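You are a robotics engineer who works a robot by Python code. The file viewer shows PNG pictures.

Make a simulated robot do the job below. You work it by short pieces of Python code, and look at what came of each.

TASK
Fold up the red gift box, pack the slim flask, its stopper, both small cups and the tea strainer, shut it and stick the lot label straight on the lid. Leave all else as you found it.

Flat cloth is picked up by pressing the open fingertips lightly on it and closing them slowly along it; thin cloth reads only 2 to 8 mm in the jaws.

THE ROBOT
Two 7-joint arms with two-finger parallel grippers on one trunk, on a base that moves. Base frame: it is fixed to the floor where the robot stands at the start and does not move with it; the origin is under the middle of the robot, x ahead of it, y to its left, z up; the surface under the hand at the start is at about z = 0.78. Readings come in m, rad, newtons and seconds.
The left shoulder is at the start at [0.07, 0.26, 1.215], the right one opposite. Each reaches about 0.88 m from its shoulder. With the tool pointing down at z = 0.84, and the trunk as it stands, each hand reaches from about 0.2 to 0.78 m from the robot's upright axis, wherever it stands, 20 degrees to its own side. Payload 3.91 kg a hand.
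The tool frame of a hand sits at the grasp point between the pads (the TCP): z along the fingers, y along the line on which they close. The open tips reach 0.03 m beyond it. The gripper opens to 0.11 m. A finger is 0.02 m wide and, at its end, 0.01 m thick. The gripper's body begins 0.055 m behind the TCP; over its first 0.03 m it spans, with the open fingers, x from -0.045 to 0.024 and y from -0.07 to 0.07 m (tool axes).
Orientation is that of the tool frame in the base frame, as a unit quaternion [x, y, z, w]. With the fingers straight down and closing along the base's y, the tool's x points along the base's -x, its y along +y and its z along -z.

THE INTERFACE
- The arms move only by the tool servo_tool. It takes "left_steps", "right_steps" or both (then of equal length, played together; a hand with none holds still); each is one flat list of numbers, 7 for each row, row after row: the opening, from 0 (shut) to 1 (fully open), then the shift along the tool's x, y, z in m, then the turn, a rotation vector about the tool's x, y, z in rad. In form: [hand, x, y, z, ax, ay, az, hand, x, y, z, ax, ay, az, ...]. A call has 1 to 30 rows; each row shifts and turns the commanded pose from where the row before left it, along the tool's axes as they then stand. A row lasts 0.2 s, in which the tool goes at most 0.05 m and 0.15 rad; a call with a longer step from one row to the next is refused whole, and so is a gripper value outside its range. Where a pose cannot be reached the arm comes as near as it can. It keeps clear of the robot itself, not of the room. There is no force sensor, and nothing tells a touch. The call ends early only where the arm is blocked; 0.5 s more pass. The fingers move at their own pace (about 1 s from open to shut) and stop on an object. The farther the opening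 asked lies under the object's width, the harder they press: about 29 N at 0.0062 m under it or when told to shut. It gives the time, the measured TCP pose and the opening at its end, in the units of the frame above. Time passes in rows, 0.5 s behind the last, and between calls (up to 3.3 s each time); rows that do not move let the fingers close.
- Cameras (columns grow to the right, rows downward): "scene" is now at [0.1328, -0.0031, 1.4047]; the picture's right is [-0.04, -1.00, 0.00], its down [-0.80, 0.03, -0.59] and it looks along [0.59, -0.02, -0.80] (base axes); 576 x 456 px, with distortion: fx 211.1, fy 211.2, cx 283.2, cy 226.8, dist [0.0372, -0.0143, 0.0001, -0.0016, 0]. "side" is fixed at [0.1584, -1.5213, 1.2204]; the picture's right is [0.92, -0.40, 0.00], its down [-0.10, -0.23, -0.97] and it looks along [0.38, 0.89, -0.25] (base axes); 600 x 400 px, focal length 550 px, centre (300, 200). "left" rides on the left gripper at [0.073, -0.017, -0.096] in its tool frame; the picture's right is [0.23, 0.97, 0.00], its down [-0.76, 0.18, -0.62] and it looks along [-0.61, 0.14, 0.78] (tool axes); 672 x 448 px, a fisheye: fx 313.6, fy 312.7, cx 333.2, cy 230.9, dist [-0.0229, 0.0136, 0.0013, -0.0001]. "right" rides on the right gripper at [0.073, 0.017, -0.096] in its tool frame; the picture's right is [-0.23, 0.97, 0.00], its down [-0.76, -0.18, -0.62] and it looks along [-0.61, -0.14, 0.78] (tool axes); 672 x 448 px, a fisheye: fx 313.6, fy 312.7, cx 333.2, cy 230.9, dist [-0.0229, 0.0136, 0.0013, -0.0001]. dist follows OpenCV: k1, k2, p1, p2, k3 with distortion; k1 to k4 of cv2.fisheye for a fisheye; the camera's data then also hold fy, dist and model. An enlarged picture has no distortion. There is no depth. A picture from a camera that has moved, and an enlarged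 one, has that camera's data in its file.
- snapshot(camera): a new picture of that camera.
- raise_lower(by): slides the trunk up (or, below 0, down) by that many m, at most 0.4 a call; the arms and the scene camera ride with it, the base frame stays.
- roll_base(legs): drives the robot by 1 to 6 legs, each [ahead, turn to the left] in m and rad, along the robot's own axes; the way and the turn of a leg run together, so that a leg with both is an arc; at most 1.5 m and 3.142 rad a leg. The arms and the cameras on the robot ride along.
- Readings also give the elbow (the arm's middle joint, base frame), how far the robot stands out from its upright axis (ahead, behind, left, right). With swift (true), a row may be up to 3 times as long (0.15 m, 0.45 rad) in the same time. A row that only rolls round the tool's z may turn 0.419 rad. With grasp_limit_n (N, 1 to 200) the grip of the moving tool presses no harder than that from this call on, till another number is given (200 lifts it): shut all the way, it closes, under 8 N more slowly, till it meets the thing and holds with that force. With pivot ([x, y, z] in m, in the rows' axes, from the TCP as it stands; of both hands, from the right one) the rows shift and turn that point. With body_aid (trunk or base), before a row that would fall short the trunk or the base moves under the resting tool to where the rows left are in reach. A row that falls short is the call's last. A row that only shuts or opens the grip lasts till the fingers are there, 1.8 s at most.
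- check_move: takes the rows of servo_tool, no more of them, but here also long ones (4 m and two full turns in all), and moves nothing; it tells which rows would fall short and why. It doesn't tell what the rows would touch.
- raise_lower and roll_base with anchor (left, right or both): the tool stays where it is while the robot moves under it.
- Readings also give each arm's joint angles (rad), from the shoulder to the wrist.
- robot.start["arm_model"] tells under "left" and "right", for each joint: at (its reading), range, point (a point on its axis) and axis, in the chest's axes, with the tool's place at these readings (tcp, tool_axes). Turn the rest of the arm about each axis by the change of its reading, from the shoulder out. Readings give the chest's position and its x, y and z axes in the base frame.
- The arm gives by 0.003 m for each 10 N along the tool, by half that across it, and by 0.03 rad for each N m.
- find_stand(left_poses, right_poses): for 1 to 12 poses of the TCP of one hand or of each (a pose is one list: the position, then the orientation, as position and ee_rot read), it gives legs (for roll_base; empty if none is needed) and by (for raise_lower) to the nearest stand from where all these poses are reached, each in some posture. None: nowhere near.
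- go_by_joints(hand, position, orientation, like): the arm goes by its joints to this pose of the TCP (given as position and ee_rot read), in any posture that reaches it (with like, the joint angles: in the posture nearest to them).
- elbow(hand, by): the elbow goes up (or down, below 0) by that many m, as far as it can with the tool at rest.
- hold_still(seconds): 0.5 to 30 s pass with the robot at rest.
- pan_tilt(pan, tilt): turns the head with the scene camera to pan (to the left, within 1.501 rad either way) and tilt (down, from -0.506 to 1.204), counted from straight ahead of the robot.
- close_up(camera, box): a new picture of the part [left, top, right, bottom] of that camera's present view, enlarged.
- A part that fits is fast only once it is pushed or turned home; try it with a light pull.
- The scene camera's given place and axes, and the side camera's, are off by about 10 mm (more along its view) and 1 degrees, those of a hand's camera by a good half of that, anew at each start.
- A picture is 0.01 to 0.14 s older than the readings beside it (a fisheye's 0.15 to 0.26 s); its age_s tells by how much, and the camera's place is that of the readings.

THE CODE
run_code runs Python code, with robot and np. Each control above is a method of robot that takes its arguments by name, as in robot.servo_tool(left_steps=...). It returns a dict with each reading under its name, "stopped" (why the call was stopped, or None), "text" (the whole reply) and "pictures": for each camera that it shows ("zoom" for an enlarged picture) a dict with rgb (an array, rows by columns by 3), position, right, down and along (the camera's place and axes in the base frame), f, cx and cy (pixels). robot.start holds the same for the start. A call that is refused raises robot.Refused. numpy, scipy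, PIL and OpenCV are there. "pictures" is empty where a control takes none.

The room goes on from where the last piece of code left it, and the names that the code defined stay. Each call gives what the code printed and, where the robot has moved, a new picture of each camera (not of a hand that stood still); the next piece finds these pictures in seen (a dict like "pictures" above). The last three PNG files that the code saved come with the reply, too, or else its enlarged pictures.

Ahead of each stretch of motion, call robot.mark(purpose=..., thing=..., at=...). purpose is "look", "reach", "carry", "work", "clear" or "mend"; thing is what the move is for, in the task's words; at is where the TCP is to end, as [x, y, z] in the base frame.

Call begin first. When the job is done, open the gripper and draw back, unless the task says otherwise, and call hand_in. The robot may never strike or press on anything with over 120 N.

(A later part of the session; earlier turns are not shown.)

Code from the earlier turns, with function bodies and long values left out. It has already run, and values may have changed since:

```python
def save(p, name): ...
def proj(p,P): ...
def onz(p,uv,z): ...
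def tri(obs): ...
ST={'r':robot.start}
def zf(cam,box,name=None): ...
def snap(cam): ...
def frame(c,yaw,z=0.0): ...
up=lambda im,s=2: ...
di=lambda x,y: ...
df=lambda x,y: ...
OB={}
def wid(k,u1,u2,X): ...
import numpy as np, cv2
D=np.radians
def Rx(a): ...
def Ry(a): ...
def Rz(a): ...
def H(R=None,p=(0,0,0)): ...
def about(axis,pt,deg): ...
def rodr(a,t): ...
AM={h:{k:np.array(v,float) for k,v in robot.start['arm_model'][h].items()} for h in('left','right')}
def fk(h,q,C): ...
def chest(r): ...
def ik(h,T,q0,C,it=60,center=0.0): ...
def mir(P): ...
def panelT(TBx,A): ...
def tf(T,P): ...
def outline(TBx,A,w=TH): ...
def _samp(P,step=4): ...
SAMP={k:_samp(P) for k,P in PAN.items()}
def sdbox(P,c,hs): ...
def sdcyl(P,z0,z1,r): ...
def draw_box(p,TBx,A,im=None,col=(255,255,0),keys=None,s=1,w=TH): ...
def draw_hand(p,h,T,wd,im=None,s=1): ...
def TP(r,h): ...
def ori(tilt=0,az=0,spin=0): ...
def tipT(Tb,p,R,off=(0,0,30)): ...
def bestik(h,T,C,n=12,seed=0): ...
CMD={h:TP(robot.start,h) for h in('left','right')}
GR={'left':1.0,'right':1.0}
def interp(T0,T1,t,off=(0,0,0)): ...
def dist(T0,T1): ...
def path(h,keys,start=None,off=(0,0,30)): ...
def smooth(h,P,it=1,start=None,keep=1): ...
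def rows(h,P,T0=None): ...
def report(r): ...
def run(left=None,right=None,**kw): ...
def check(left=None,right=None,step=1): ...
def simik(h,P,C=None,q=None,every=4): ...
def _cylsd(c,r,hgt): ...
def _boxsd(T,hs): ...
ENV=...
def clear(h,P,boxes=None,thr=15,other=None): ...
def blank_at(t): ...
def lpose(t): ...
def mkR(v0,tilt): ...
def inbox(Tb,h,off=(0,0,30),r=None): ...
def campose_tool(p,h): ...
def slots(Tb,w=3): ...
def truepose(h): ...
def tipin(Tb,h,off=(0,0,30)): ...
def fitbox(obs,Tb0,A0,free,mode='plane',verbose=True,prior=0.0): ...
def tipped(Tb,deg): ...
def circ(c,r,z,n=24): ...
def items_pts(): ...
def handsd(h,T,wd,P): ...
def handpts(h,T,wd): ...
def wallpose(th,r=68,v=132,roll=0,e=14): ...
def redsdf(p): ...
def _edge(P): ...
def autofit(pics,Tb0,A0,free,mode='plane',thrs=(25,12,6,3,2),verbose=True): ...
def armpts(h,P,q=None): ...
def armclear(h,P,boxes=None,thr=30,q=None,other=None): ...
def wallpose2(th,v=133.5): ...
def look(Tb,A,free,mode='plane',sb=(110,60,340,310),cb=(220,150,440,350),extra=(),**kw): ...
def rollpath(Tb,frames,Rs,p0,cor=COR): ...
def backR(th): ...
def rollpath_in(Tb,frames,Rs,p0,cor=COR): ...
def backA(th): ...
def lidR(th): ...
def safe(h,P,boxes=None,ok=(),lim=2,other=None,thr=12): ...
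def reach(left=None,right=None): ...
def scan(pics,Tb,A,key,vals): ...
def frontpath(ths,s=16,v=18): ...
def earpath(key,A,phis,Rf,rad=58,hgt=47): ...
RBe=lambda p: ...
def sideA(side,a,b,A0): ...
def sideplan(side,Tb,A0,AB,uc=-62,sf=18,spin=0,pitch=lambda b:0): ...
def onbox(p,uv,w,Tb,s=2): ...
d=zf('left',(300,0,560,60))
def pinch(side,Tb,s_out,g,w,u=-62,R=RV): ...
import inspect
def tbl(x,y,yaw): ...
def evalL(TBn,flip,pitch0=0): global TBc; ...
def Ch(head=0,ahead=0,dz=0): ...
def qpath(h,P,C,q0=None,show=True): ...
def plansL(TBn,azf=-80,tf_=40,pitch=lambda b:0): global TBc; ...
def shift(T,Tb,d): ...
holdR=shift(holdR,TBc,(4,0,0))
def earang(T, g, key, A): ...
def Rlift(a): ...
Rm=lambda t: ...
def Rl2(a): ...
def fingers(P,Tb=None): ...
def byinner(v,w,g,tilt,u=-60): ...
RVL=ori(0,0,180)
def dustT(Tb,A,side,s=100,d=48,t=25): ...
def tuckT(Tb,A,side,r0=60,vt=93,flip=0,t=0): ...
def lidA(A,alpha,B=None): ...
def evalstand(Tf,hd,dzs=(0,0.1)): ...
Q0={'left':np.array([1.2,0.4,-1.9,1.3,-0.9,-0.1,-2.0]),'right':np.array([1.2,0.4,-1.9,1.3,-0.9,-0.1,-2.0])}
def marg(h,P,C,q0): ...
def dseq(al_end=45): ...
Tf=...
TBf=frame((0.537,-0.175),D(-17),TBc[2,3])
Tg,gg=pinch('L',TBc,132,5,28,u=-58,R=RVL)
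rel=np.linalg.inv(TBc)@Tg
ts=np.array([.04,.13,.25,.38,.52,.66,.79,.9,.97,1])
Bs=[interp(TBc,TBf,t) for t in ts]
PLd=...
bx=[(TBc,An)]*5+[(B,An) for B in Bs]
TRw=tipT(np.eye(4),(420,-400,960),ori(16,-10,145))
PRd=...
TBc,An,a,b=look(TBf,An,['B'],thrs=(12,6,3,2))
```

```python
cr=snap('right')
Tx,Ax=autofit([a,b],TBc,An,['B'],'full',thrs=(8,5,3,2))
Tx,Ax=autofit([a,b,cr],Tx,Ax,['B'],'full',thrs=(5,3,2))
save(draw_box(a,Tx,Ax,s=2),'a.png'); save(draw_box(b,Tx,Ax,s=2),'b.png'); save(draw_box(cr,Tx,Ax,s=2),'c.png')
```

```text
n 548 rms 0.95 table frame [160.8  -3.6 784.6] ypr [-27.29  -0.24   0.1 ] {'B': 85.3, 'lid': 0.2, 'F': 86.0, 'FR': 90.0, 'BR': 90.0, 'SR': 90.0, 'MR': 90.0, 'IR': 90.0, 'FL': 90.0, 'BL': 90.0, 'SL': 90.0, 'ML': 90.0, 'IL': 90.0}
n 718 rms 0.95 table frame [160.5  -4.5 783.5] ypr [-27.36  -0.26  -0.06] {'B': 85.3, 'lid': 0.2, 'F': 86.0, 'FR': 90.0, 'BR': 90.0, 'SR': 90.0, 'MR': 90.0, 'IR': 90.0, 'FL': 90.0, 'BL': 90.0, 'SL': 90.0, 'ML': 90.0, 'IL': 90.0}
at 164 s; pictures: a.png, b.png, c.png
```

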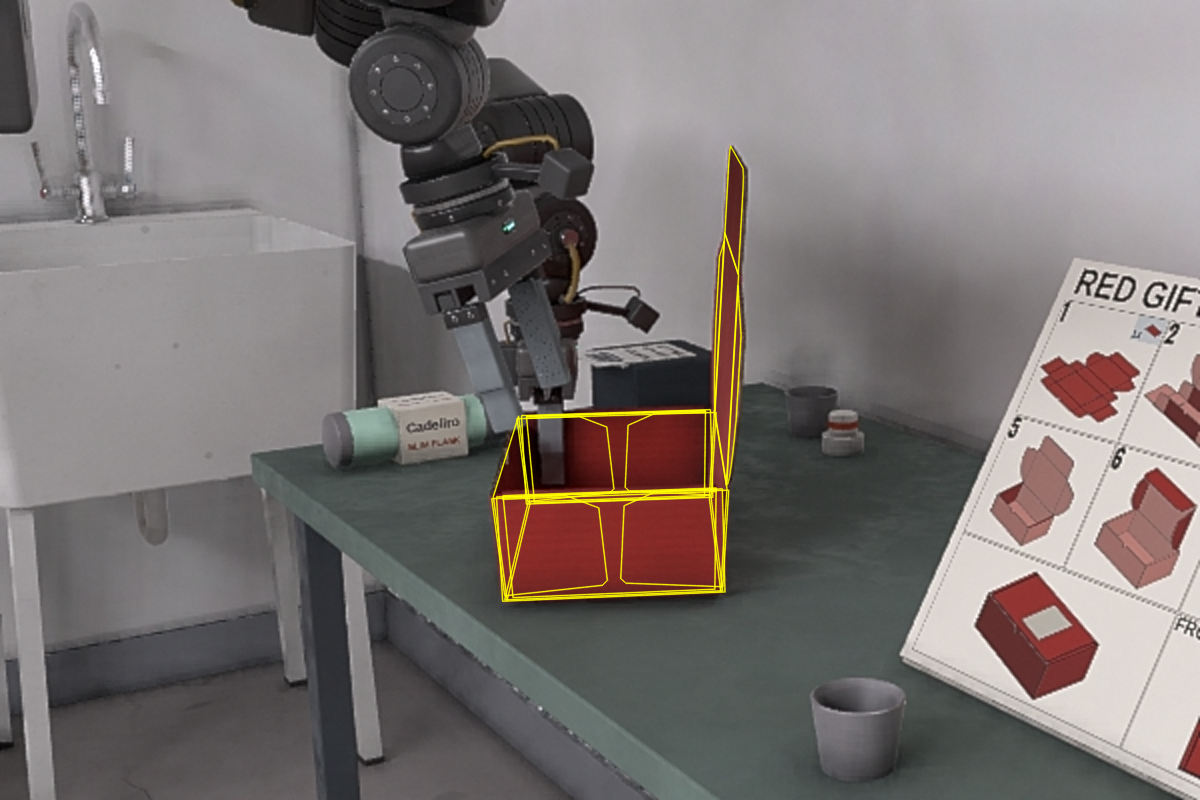

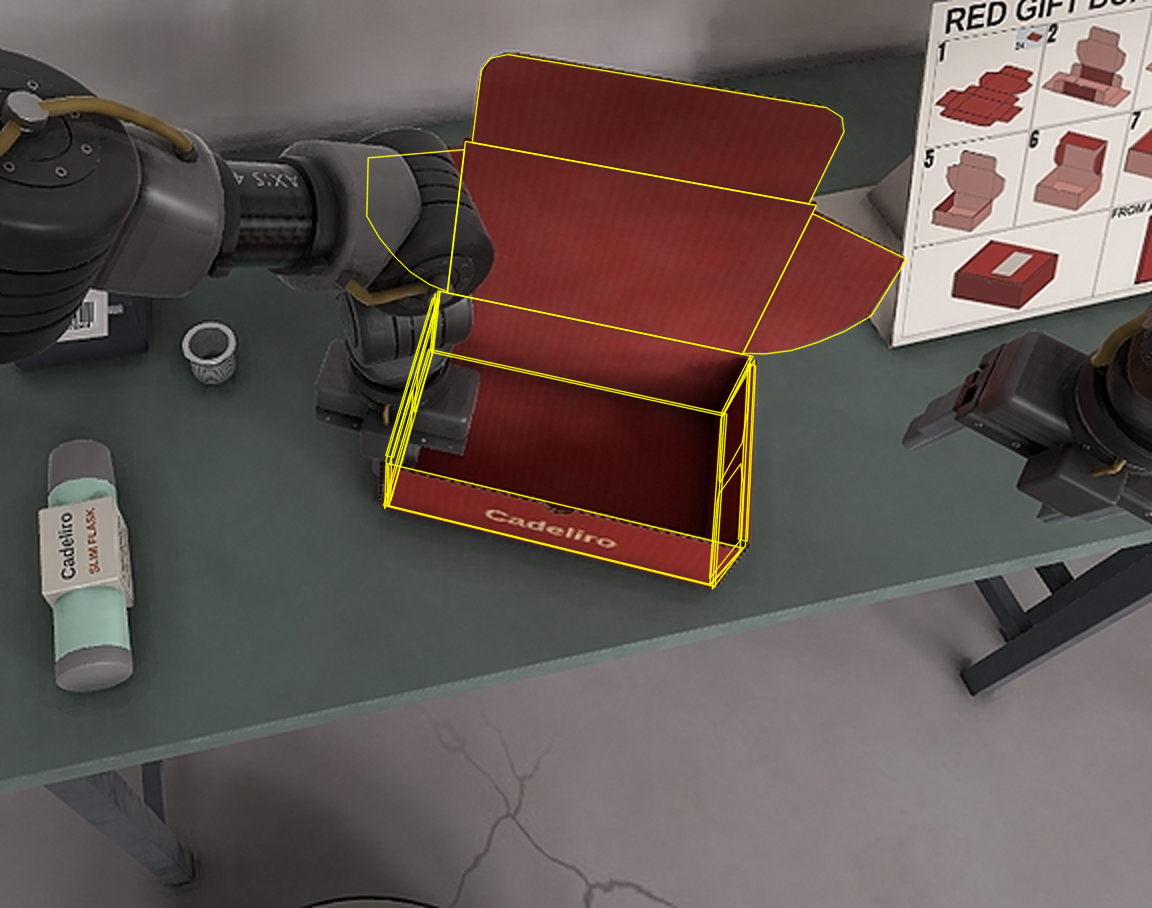

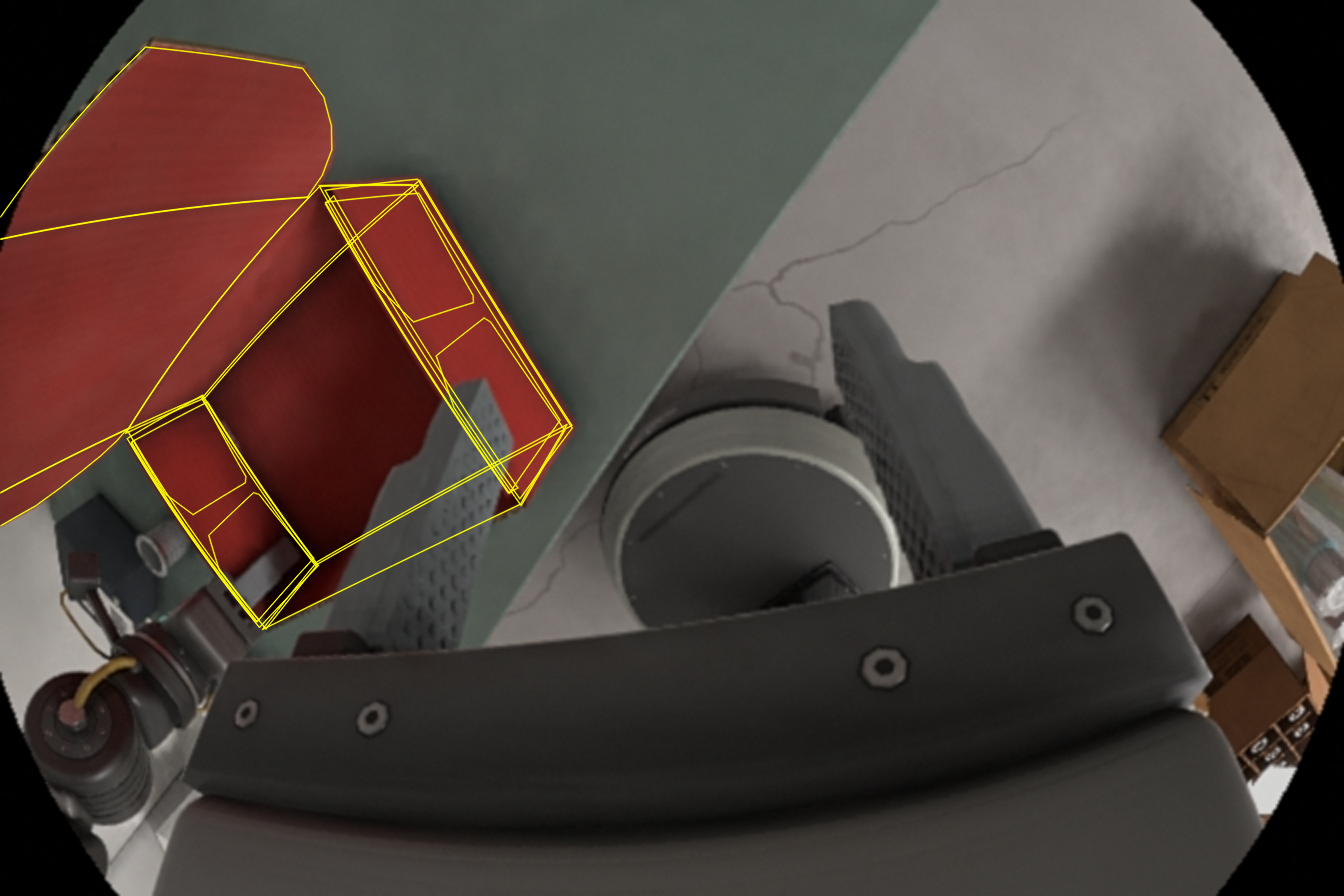

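```python
zs=zf('scene',(226,236,262,306)); zd=zf('side',(130,165,215,220))
save(np.clip(up(zs['rgb'],2).astype(float)*1.3,0,255).astype(np.uint8),'z.png'); save(np.clip(up(zd['rgb'],2).astype(float)*1.3,0,255).astype(np.uint8),'z2.png')
print(OB); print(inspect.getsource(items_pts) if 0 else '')
from scipy.optimize import differential_evolution
RAD={'stopper':21,'cup1':27.7,'cup2':27.7,'strainer':23.3}; GRP={'stopper':21,'cup1':27.7,'cup2':27.7,'strainer':23.3}
def layout_cost(x,order,show=False):
    uf,vf=-33,x[0]; it={k:(x[1+3*i],x[2+3*i],x[3+3*i]) for i,k in enumerate(order)}; c={}
    def flask(P): return np.minimum(sdbox(np.c_[P,np.zeros(len(P))],(uf,vf,0),(27.8,34,1)),sdbox(np.c_[P,np.zeros(len(P))],(uf,vf,0),(25,93,1)))
    c['flaskwall']=125.5-8-abs(vf)-93
    for i,k in enumerate(order):
        u,v,sp=it[k]; r=RAD[k]; p=np.array([[u,v]])
        c[k+'w']=min(125.5-5-abs(v)-r,80-u-r); c[k+'f']=flask(p)[0]-r
        e=np.array([-np.sin(D(sp)),np.cos(D(sp))]); n=np.array([e[1],-e[0]])
        F=np.array([p[0]+e*s*(GRP[k]+3+t)+n*q for s in(-1,1) for t in(0,6,12) for q in(-10,0,10)])
        Fw=np.array([p[0]+e*s*(GRP[k]+3+16)+n*q for s in(-1,1) for q in(-30,10)])
        c[k+'Fw']=min((125.5-np.abs(Fw[:,1])).min(),(82-Fw[:,0]).min()); c[k+'Ff']=flask(F).min()
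        for k2 in order[:i]:
            q=np.array(it[k2][:2]); c[k+k2]=np.linalg.norm(q-p[0])-r-RAD[k2]; c[k+'F'+k2]=np.linalg.norm(F-q,axis=1).min()-RAD[k2]
    if show: print(order,'vf %.0f'%vf,{k:np.round(v) for k,v in it.items()},{k:round(float(v),1) for k,v in sorted(c.items(),key=lambda t:t[1])[:8]})
    v=np.array(list(c.values())); return 1.0*np.log(np.exp(-v/1.0).sum())
for order in(['stopper','cup1','cup2','strainer'],['cup2','stopper','cup1','strainer'],['cup1','cup2','stopper','strainer']):
    bd=[(-25,25)]+sum([[(5,58),{'cup1':(0,100),'cup2':(-100,0)}.get(k,(-100,100)),(-40,40)] for k in order],[])
    s=differential_evolution(layout_cost,bd,args=(order,),seed=1,maxiter=60,popsize=10,tol=1e-3); layout_cost(s.x,order,True)
```

```text
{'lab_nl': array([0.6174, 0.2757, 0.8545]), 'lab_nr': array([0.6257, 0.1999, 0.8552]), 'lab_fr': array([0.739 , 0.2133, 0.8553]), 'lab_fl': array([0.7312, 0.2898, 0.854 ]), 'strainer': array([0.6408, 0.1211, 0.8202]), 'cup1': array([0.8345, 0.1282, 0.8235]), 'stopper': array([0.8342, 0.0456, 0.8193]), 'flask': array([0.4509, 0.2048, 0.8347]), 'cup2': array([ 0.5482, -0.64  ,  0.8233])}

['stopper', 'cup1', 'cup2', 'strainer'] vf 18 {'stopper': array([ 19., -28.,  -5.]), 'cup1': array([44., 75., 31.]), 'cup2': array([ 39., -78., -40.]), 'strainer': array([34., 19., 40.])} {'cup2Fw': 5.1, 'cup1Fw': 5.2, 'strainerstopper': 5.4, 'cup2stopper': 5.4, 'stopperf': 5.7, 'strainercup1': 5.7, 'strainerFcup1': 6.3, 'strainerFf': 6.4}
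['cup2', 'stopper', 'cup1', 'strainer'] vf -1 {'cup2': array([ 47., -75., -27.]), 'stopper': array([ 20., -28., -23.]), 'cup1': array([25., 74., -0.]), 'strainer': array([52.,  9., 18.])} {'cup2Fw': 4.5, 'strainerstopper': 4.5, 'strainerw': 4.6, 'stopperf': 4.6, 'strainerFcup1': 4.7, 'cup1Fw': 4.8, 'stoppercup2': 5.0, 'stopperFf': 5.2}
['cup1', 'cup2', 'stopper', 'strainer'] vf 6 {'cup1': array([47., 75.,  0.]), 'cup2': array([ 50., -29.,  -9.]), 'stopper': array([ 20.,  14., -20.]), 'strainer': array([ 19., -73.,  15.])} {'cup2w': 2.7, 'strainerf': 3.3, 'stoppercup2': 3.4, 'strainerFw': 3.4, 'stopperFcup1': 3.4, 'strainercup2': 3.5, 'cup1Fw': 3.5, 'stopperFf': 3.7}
at 164 s; pictures: z.png, z2.png
```

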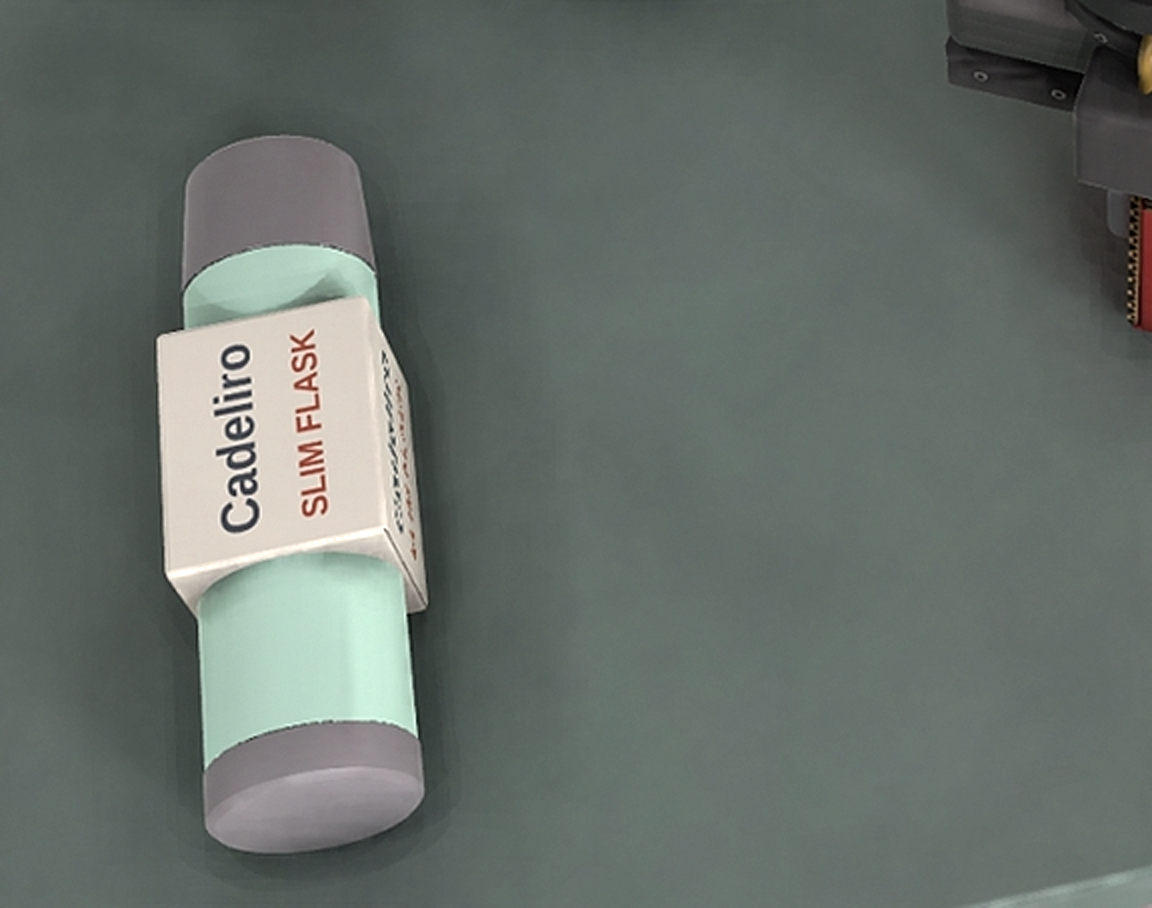

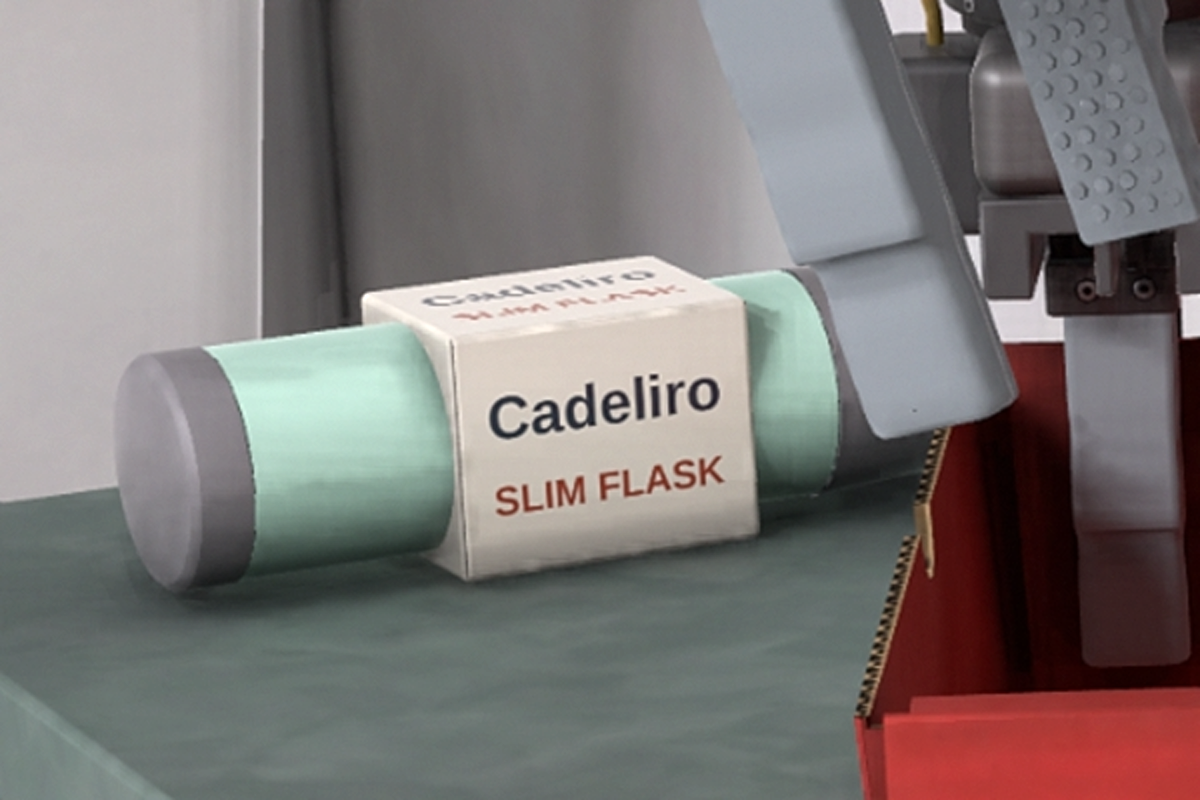

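```python
GRP['stopper']=14.3
def layout_cost(x,order,show=False,uf=-36):
    vf=x[0]; it={k:(x[1+3*i],x[2+3*i],x[3+3*i]) for i,k in enumerate(order)}; c={}
    def flask(P): return np.minimum(sdbox(np.c_[P,np.zeros(len(P))],(uf,vf,0),(27.8,34,1)),sdbox(np.c_[P,np.zeros(len(P))],(uf,vf,0),(26,93,1)))
    c['flaskwall']=125.5-8-abs(vf)-93
    for i,k in enumerate(order):
        u,v,sp=it[k]; r=RAD[k]; p=np.array([[u,v]])
        c[k+'w']=min(125.5-5-abs(v)-r,(81 if k!='stopper' else 80)-u-r); c[k+'f']=flask(p)[0]-r
        e=np.array([-np.sin(D(sp)),np.cos(D(sp))]); n=np.array([e[1],-e[0]])
        F=np.array([p[0]+e*s*(GRP[k]+2.5+t)+n*q for s in(-1,1) for t in(0,5,10) for q in(-12,0,10)])
        Fw=np.array([p[0]+e*s*(GRP[k]+2.5+15)+n*q for s in(-1,1) for q in(-35,0)])
        c[k+'Fw']=min((125.5-np.abs(Fw[:,1])).min(),(82-F[:,0]).min()); c[k+'Ff']=flask(F).min()-2
        for k2 in order[:i]:
            q=np.array(it[k2][:2]); c[k+k2]=np.linalg.norm(q-p[0])-r-RAD[k2]; c[k+'F'+k2]=np.linalg.norm(F-q,axis=1).min()-(RAD[k2] if k2!='stopper' else 17)
    if show: print(order,'vf %.0f'%vf,{k:np.round(v) for k,v in it.items()},{k:round(float(v),1) for k,v in sorted(c.items(),key=lambda t:t[1])[:6]})
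    v=np.array(list(c.values())); return 1.0*np.log(np.exp(-v/1.0).sum())+1e-4*sum(t[2]**2 for t in it.values())
from scipy.optimize import minimize
rs=np.random.RandomState(0)
for order in(['stopper','cup1','cup2','strainer'],['cup2','strainer','cup1','stopper'],['cup2','cup1','strainer','stopper']):
    bd=[(-20,20)]+sum([[(5,58),{'cup1':(-20,100),'cup2':(-100,0)}.get(k,(-40,100)),(-35,35)] for k in order],[]); R_=[]
    for tr in range(10):
        x0=np.array([rs.uniform(*b) for b in bd]); s=minimize(layout_cost,x0,args=(order,),bounds=bd,method='L-BFGS-B',options=dict(maxiter=60)); R_.append((s.fun,s.x))
    R_.sort(key=lambda t:t[0])
    for f,x in R_[:2]: layout_cost(x,order,True)
```

```text
['stopper', 'cup1', 'cup2', 'strainer'] vf 10 {'stopper': array([20., 29., -1.]), 'cup1': array([43., 81., 35.]), 'cup2': array([ 27., -81., -35.]), 'strainer': array([ 50., -13., -19.])} {'cup1Fw': 7.5, 'strainerstopper': 7.6, 'stopperf': 7.6, 'strainerFcup2': 7.7, 'strainerw': 7.7, 'cup1stopper': 7.8}
['stopper', 'cup1', 'cup2', 'strainer'] vf -13 {'stopper': array([ 20., -31.,  -4.]), 'cup1': array([25., 32.,  1.]), 'cup2': array([ 44., -82., -35.]), 'strainer': array([47., 86., 35.])} {'strainerFw': 6.4, 'cup2Fw': 6.7, 'strainercup1': 6.8, 'cup1Fstopper': 6.9, 'cup2stopper': 7.0, 'stopperf': 7.5}
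['cup2', 'strainer', 'cup1', 'stopper'] vf 5 {'cup2': array([ 27., -80., -35.]), 'strainer': array([23., 24.,  4.]), 'cup1': array([42., 80., 35.]), 'stopper': array([ 51., -22., -27.])} {'cup1Fw': 8.3, 'strainerf': 8.4, 'stopperw': 8.4, 'stopperFcup2': 8.4, 'cup1strainer': 8.5, 'cup2Fw': 8.6}
['cup2', 'strainer', 'cup1', 'stopper'] vf -17 {'cup2': array([ 27., -76., -22.]), 'strainer': array([51., 43., 11.]), 'cup1': array([ 41., -15.,  35.]), 'stopper': array([16., 87.,  0.])} {'strainerw': 6.7, 'stopperFstrainer': 6.8, 'stopperFw': 6.9, 'stopperf': 6.9, 'cup2Fw': 7.4, 'cup1Fcup2': 7.7}
['cup2', 'cup1', 'strainer', 'stopper'] vf 3 {'cup2': array([ 26., -80., -35.]), 'cup1': array([ 45., -19.,  31.]), 'strainer': array([ 22.,  47., -13.]), 'stopper': array([51., 91., 34.])} {'stopperstrainer': 7.9, 'strainerFcup1': 8.0, 'cup2Fw': 8.1, 'stopperFw': 8.1, 'cup1Fcup2': 8.1, 'cup1Fw': 8.1}
['cup2', 'cup1', 'strainer', 'stopper'] vf -13 {'cup2': array([ 43., -81., -35.]), 'cup1': array([26., 80., 35.]), 'strainer': array([ 49.,  24., -28.]), 'stopper': array([ 22., -22.,  18.])} {'strainerFw': 7.4, 'strainerFcup1': 7.7, 'cup2Fw': 7.7, 'cup1f': 7.8, 'stopperFstrainer': 8.0, 'cup1Fw': 8.0}
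at 164 s; pictures: none, as the robot has not moved
```

```python
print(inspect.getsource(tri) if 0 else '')
def px(uv): return (np.array(uv,float)+0.5)/2-0.5
cs=[]
for u1,u2 in(((157,335),(655,256)),((368,297),(743,297)),((385,527),(453,335)),((166,572),(362,295))):
    X=tri([(zs,px(u1)),(zd,px(u2))]); X=X[0] if isinstance(X,tuple) else X; cs.append(X); print(X,onz(zs,px(u1),0.8347))
cs=np.array([onz(zs,px(u1),0.8347) for u1 in((157,335),(368,297),(385,527),(166,572))]); cen=cs.mean(0); d=(cs[0]+cs[1]-cs[2]-cs[3])/2; yawf=np.degrees(np.arctan2(d[1],d[0])); print(cen,yawf,np.linalg.norm(d),np.linalg.norm(cs[0]-cs[1]),np.linalg.norm(cs[2]-cs[3]))
Tfl=frame(cen[:2],D(yawf),0.779)
for nm,uv in(('far top',(277,136)),('near top',(312,768))): print(nm,tf(np.linalg.inv(Tfl),onz(zs,px(uv),0.779+0.053))*1e3)
print('near bottom',tf(np.linalg.inv(Tfl),onz(zs,px((300,852)),0.779+0.004))*1e3)
```

```text
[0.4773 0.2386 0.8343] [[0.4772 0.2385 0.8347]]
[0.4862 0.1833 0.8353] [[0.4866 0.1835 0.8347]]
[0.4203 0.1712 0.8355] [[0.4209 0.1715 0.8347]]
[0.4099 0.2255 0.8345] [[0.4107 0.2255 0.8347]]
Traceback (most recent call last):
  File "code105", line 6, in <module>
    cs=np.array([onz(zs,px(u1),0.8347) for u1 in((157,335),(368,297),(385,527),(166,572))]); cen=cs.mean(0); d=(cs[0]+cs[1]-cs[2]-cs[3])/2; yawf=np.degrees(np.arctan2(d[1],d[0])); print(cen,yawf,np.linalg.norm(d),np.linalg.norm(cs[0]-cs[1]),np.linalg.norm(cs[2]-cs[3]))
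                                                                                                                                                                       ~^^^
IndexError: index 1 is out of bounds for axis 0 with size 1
at 164 s; pictures: none, as the robot has not moved
```

```python
cs=np.array([onz(zs,px(u1),0.8347)[0] for u1 in((157,335),(368,297),(385,527),(166,572))]); cen=cs.mean(0); d=(cs[0]+cs[1]-cs[2]-cs[3])/2; yawf=np.degrees(np.arctan2(d[1],d[0])); print(cen,yawf,np.linalg.norm(d),np.linalg.norm(cs[0]-cs[1]),np.linalg.norm(cs[2]-cs[3]))
Tfl=frame(cen[:2],D(yawf),0.779)
for nm,uv in(('far top',(277,136)),('near top',(312,768))): print(nm,tf(np.linalg.inv(Tfl),onz(zs,px(uv),0.779+0.053))*1e3)
print('near bottom',tf(np.linalg.inv(Tfl),onz(zs,px((300,852)),0.779+0.004))*1e3)
TBc=Tx.copy(); TBc=frame(Tx[:2,3],np.arctan2(Tx[1,0],Tx[0,0]),0.7788); An=Ax
Tg0=CMD['left']; dn=H(None,(0,0,-0.0055))@Tg0
Gf=tipT(Tfl,(0,0,22),RVL)
P1=[(H(None,(0,0,-0.003))@Tg0,GR['left']),(dn,GR['left']),(dn,GR['left']),(dn,28/110)]
P2=smooth('left',path('left',[(H(None,(0,0,0.075))@dn,0.3,-2),(tipT(np.eye(4),(485,90,915),Rz(-3)@RVL),0.6,-3),(shift(Gf,Tfl,(0,-6,85)),0.72,-3),(shift(Gf,Tfl,(0,0,50)),0.72,-1)],start=P1[-1]),start=P1[-1])
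safe('left',P2,(TBc,An),thr=20); reach(P1+P2+[(Gf,0.72)])
```

```text
[0.4489 0.2047 0.8347] 10.709381557033666 0.06728456782614603 0.05579868108482241 0.05498749731478905
far top [[90.9767 -6.0407 53.    ]]
near top [[-90.8773  -5.0624  53.    ]]
near bottom [[-93.6198   9.2615   4.    ]]
left gaps: {'f+/F': (15.2, 1), 'f+/FL': (10.5, 1), 'f-/FL': (14.6, 0), 'f+/SL': (11.0, 1), 'f-/SL': (11.6, 0), 'f+/ML': (7.5, 1), 'f-/ML': (11.6, 0), 'f+/IL': (7.5, 1), 'f-/IL': (17.6, 0), 'f+/flask': (19.0, 8), 'f-/flask': (19.4, 8)}
14 rows: every row is in reach
at 164 s; pictures: scene, side
```

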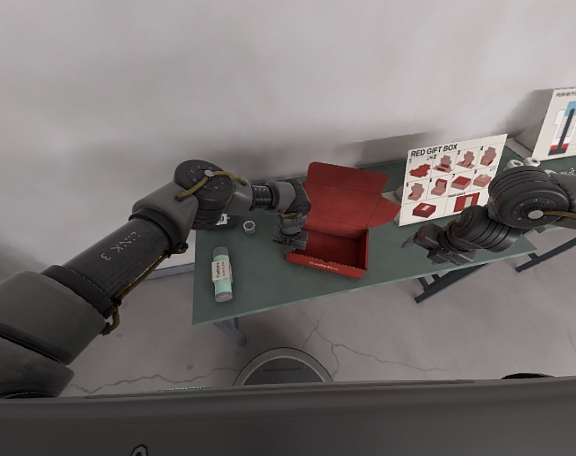

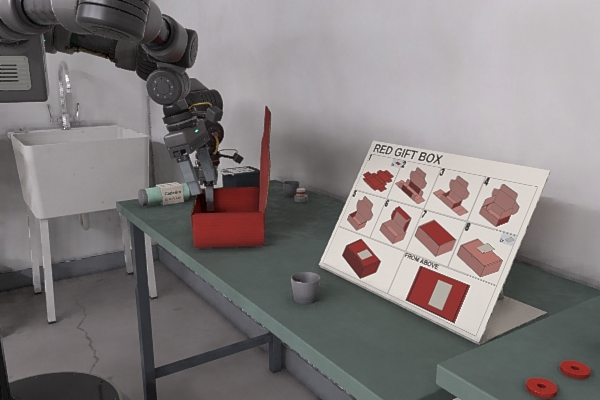

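```python
robot.mark(purpose='clear',thing='red gift box',at=list(map(float,P2[1][0][:3,3])))
r=run(left=P1)
robot.mark(purpose='reach',thing='slim flask',at=list(map(float,Gf[:3,3])))
r=run(left=P2+[(shift(Gf,Tfl,(0,0,14)),0.7),(Gf,0.66),(Gf,0.62),(Gf,47/110)])
print(tipin(Tfl,'left'))
TBc,An,a,b=look(TBc,An,['B'],thrs=(6,3,2))
```

```text
t=166.0 stopped=None chest z 1.314
 left pos [ 0.5182 -0.0362  0.831 ] err(mm) [-1.2 -2.  -0.3] rot(deg) [-0.1  0.1  0.2] w 0.0281 q [ 1.33 -0.24 -2.12  0.96 -1.03  0.08 -0.58] elbow [0.42 0.14 1.22]
 right pos [ 0.4124 -0.3997  0.9896] err(mm) [ 0.5 -1.1  0.8] rot(deg) [-0.1 -0.1  0.1] w 0.0772 q [ 1.57  1.15 -1.87  2.28 -1.25 -0.46  0.11] elbow [ 0.25 -0.6   1.31]
t=169.4 stopped=None chest z 1.311
 left pos [0.4482 0.2049 0.8306] err(mm) [-0.7  0.2 -0.4] rot(deg) [-0.2  0.1  0.3] w 0.0559 q [ 1.32  0.47 -2.01  1.72 -1.05 -0.3  -0.15] elbow [0.41 0.4  1.21]
 right pos [ 0.4125 -0.3995  0.9897] err(mm) [ 0.6 -0.9  0.9] rot(deg) [-0.   0.1  0.2] w 0.0772 q [ 1.58  1.16 -1.87  2.28 -1.26 -0.45  0.12] elbow [ 0.25 -0.6   1.31]
[-0.1344  0.9597 21.7119]
n 635 rms 1.07 table frame [162.2  -2.3 778.8] ypr [-27.27   0.     0.  ] {'B': 85.5, 'lid': 0.2, 'F': 86.0, 'FR': 90.0, 'BR': 90.0, 'SR': 90.0, 'MR': 90.0, 'IR': 90.0, 'FL': 90.0, 'BL': 90.0, 'SL': 90.0, 'ML': 90.0, 'IL': 90.0}
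at 169 s; pictures: scene, left, side, a.png, b.png
```

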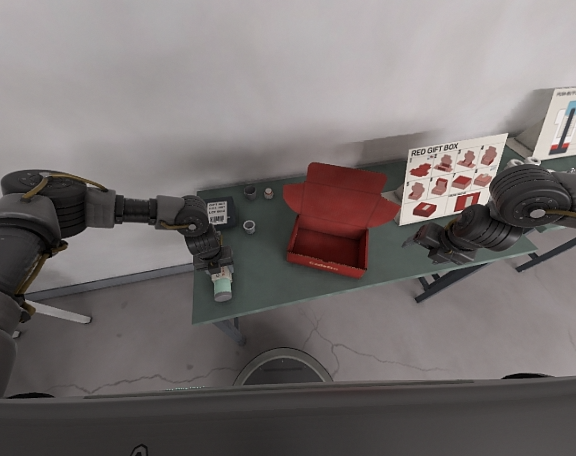

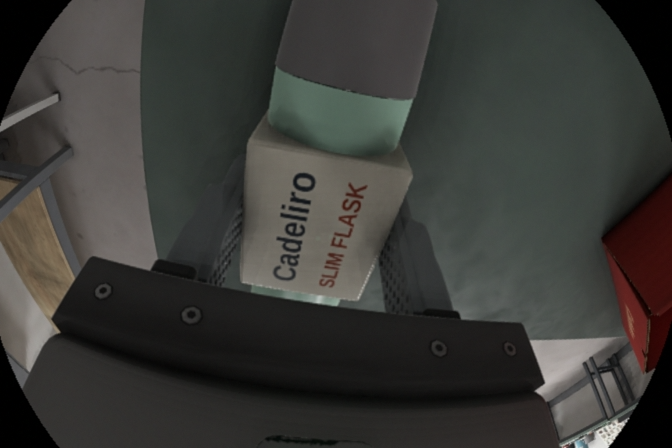

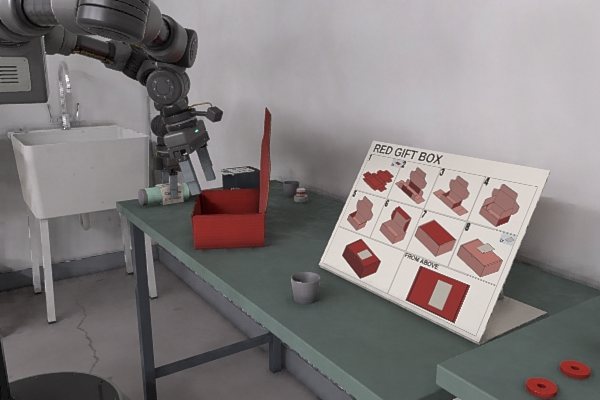

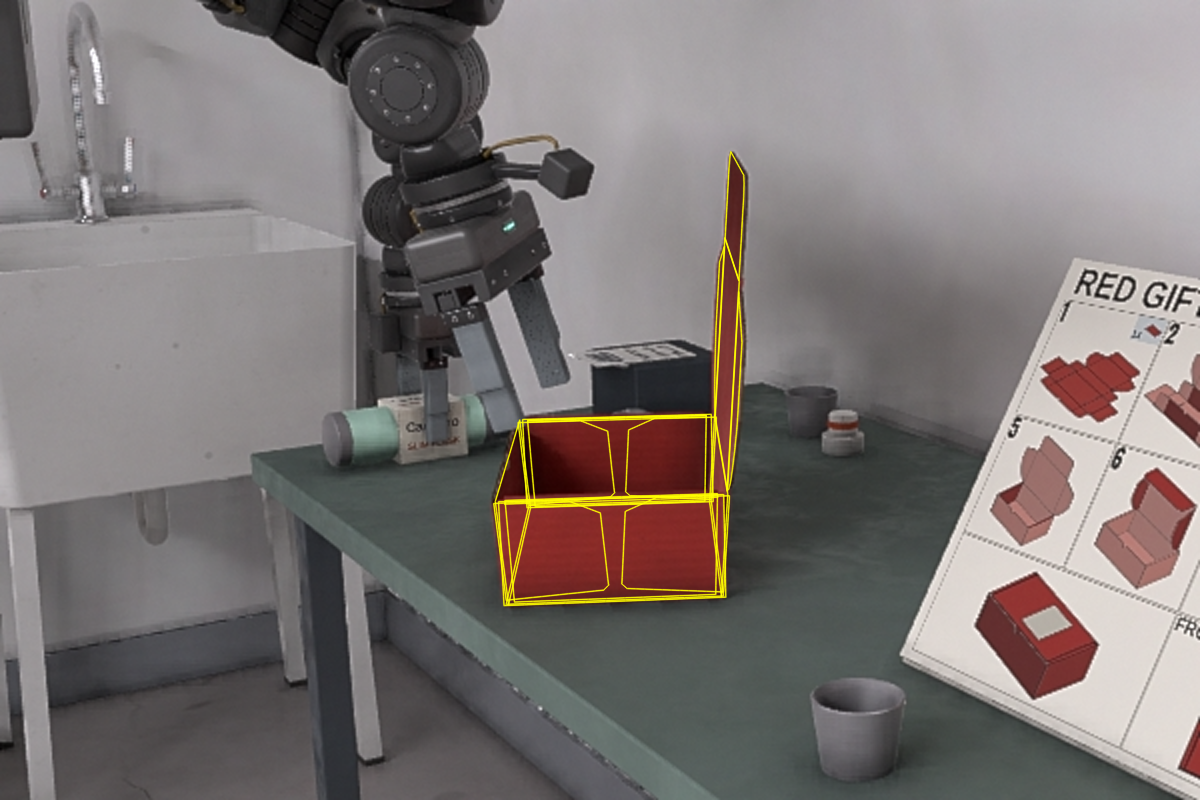

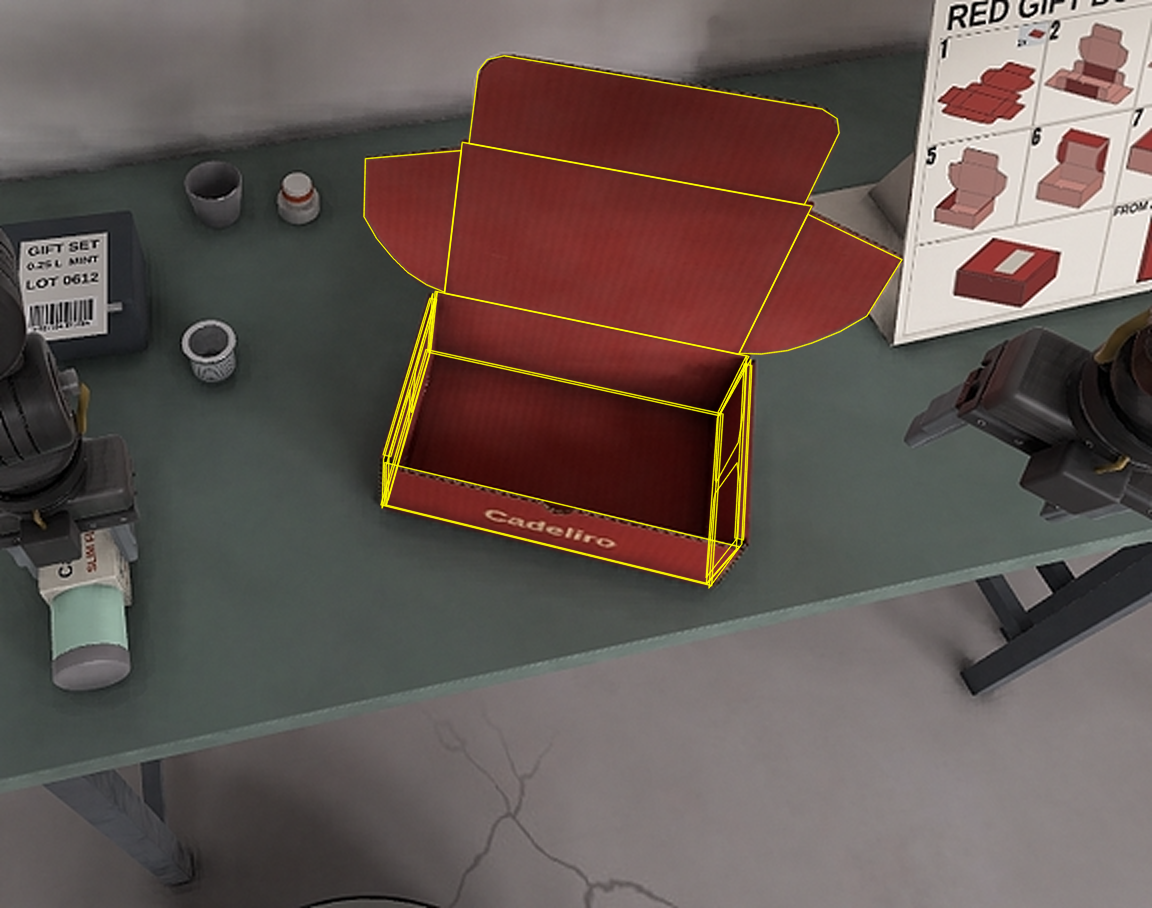

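```python
z=zf('scene',(288,210,374,278)); save(np.clip(up(z['rgb'],2).astype(float)*2.0,0,255).astype(np.uint8),'z.png')
zz=zf('side',(186,180,272,252)); save(np.clip(up(zz['rgb'],2).astype(float)*1.8,0,255).astype(np.uint8),'z2.png')
print(TBc[:3,3],np.degrees(np.arctan2(TBc[1,0],TBc[0,0])))
qL=np.array(ST['r']['left_joint angles']); qR=np.array(ST['r']['right_joint angles'])
for dz in(0,-0.08,-0.15):
  for tilt in(20,28,35):
    s='dz %.2f tilt %d'%(dz,tilt)
    for k,h,az,hh in(('stopper','left',-14,0.022),('cup1','left',-8,0.022),('cup2','right',-33,0.022),('strainer','left',-12,0.022)):
        T=tipT(np.eye(4),(OB[k][0]*1e3,OB[k][1]*1e3,(0.779+hh)*1e3),Rz(az)@ori(tilt,0,180))
        E,M,q=marg(h,[(T,0)],Ch(-17,0,dz),[1.0,0.3,-1.8,1.0,-0.8,0,-0.3]); s+=' | %s e%.3f m%.2f(j%d)'%(k,E,M.min(),M.argmin()+1)
    print(s)
  s='   place'
  for k,h,u,v,sp in(('stopper','left',20,29,0),('cup1','left',43,81,35),('cup2','right',27,-81,-35),('strainer','left',50,-13,-19)):
    E,M,q=marg(h,[(tipT(TBc,(u,v,w),Rz(sp)@ori(28,0,180)),0) for w in(130,25)],Ch(-17,0,dz),[1.2,0.3,-1.8,1.5,-0.8,0,0]); s+=' | %s e%.3f m%.2f(j%d)'%(k,E,M.min(),M.argmin()+1)
  E,M,q=marg('left',[(tipT(TBc,(-36,5,w),ori(0,0,270)),0) for w in(130,25)],Ch(-17,0,dz),[1.2,0.3,-1.8,1.5,-0.8,0,1]); s+=' | flask e%.3f m%.2f(j%d)'%(E,M.min(),M.argmin()+1)
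  print(s)
```

```text
[ 0.5365 -0.1737  0.7788] -17.123563744416803
dz 0.00 tilt 20 | stopper e0.028 m0.01(j3) | cup1 e0.013 m0.01(j3) | cup2 e0.000 m0.41(j4) | strainer e0.000 m0.63(j5)
dz 0.00 tilt 28 | stopper e0.003 m0.01(j3) | cup1 e0.000 m0.37(j4) | cup2 e0.000 m0.72(j3) | strainer e0.000 m0.73(j3)
dz 0.00 tilt 35 | stopper e0.000 m0.45(j4) | cup1 e0.000 m0.66(j4) | cup2 e0.000 m0.73(j3) | strainer e0.000 m0.69(j3)
   place | stopper e0.000 m0.31(j5) | cup1 e0.000 m0.13(j5) | cup2 e0.000 m0.13(j5) | strainer e0.000 m0.38(j2) | flask e0.000 m0.23(j5)
dz -0.08 tilt 20 | stopper e0.000 m0.02(j3) | cup1 e0.000 m0.37(j4) | cup2 e0.000 m0.57(j5) | strainer e0.000 m0.44(j5)
dz -0.08 tilt 28 | stopper e0.000 m0.60(j4) | cup1 e0.000 m0.71(j5) | cup2 e0.000 m0.70(j5) | strainer e0.000 m0.54(j5)
dz -0.08 tilt 35 | stopper e0.000 m0.71(j3) | cup1 e0.000 m0.73(j3) | cup2 e0.000 m0.76(j3) | strainer e0.000 m0.66(j4)
   place | stopper e0.000 m0.26(j5) | cup1 e0.000 m0.12(j5) | cup2 e0.000 m0.13(j5) | strainer e0.000 m0.41(j2) | flask e0.000 m0.22(j5)
dz -0.15 tilt 20 | stopper e0.000 m0.36(j4) | cup1 e0.000 m0.47(j5) | cup2 e0.000 m0.45(j5) | strainer e0.000 m0.32(j5)
dz -0.15 tilt 28 | stopper e0.000 m0.58(j5) | cup1 e0.000 m0.57(j5) | cup2 e0.000 m0.55(j5) | strainer e0.000 m0.36(j5)
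dz -0.15 tilt 35 | stopper e0.000 m0.69(j5) | cup1 e0.000 m0.68(j5) | cup2 e0.000 m0.66(j5) | strainer e0.000 m0.42(j5)
   place | stopper e0.000 m0.24(j5) | cup1 e0.000 m0.14(j5) | cup2 e0.000 m0.15(j5) | strainer e0.000 m0.36(j5) | flask e0.000 m0.21(j5)
at 169 s; pictures: z.png, z2.png
```

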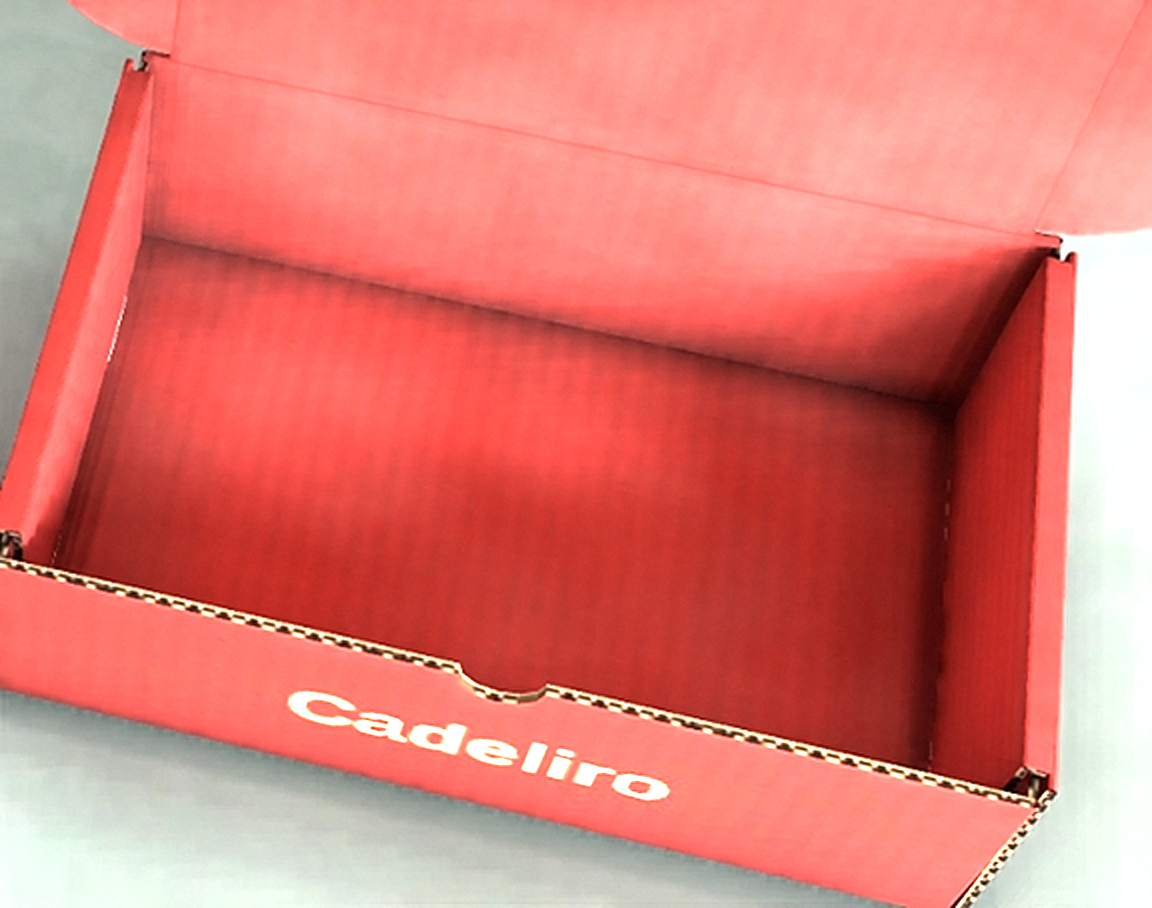

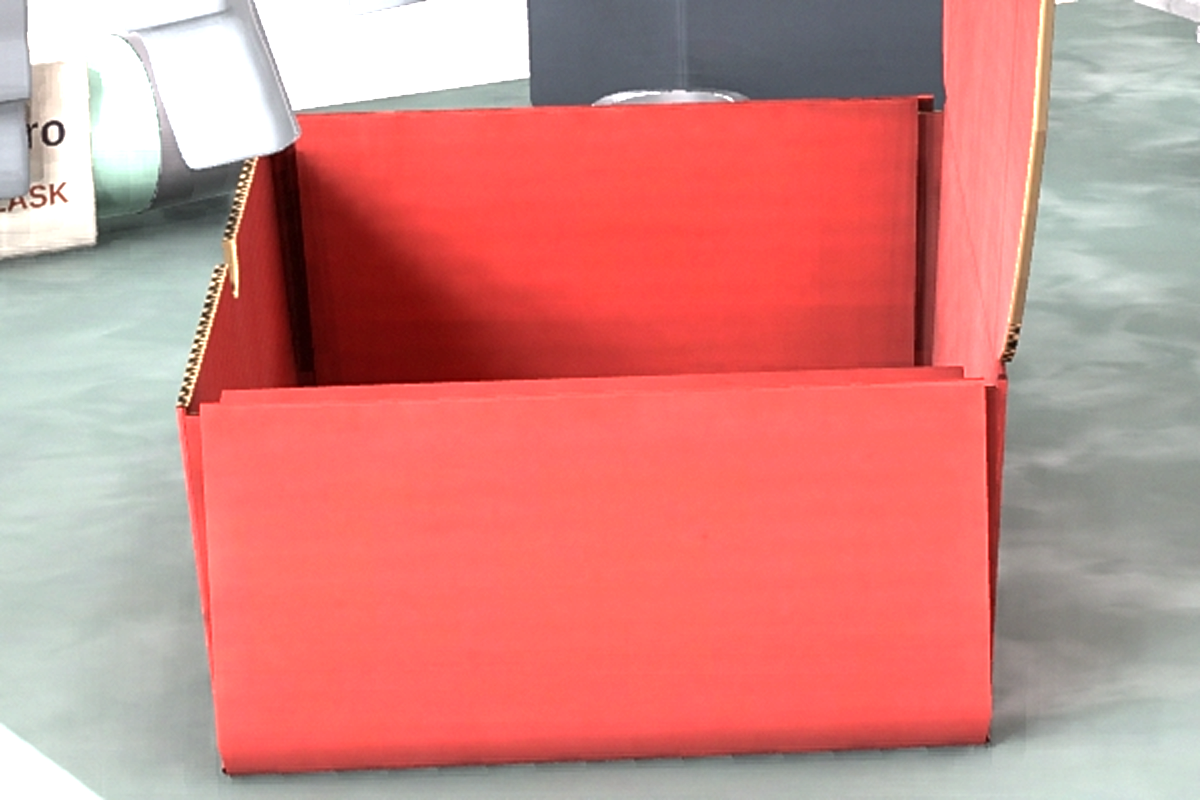

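```python
sc=snap('scene'); ims=[]
for p in([43,125,3],[43,-125,3],[-79,130,82],[-79,-130,82]):
    u,v=proj(sc,tf(TBc,np.array([p])/1e3))[0]; z=zf('scene',(int(u)-8,int(v)-7,int(u)+8,int(v)+6)); im=np.clip(z['rgb'].astype(float)*2.3,0,255).astype(np.uint8).copy()
    if p[2]==3:
        for q in([[28,124,3],[58,124,3]],):
            Q=proj(z,tf(TBc,np.array(q)*[1,np.sign(p[1]),1]/1e3))
            for x in Q: cv2.circle(im,(int(x[0]),int(x[1])),2,(0,255,0),-1)
    ims.append(im)
save(np.vstack([np.hstack(ims[:2]),np.hstack(ims[2:])]),'z.png')
```

```text
at 169 s; pictures: z.png
```

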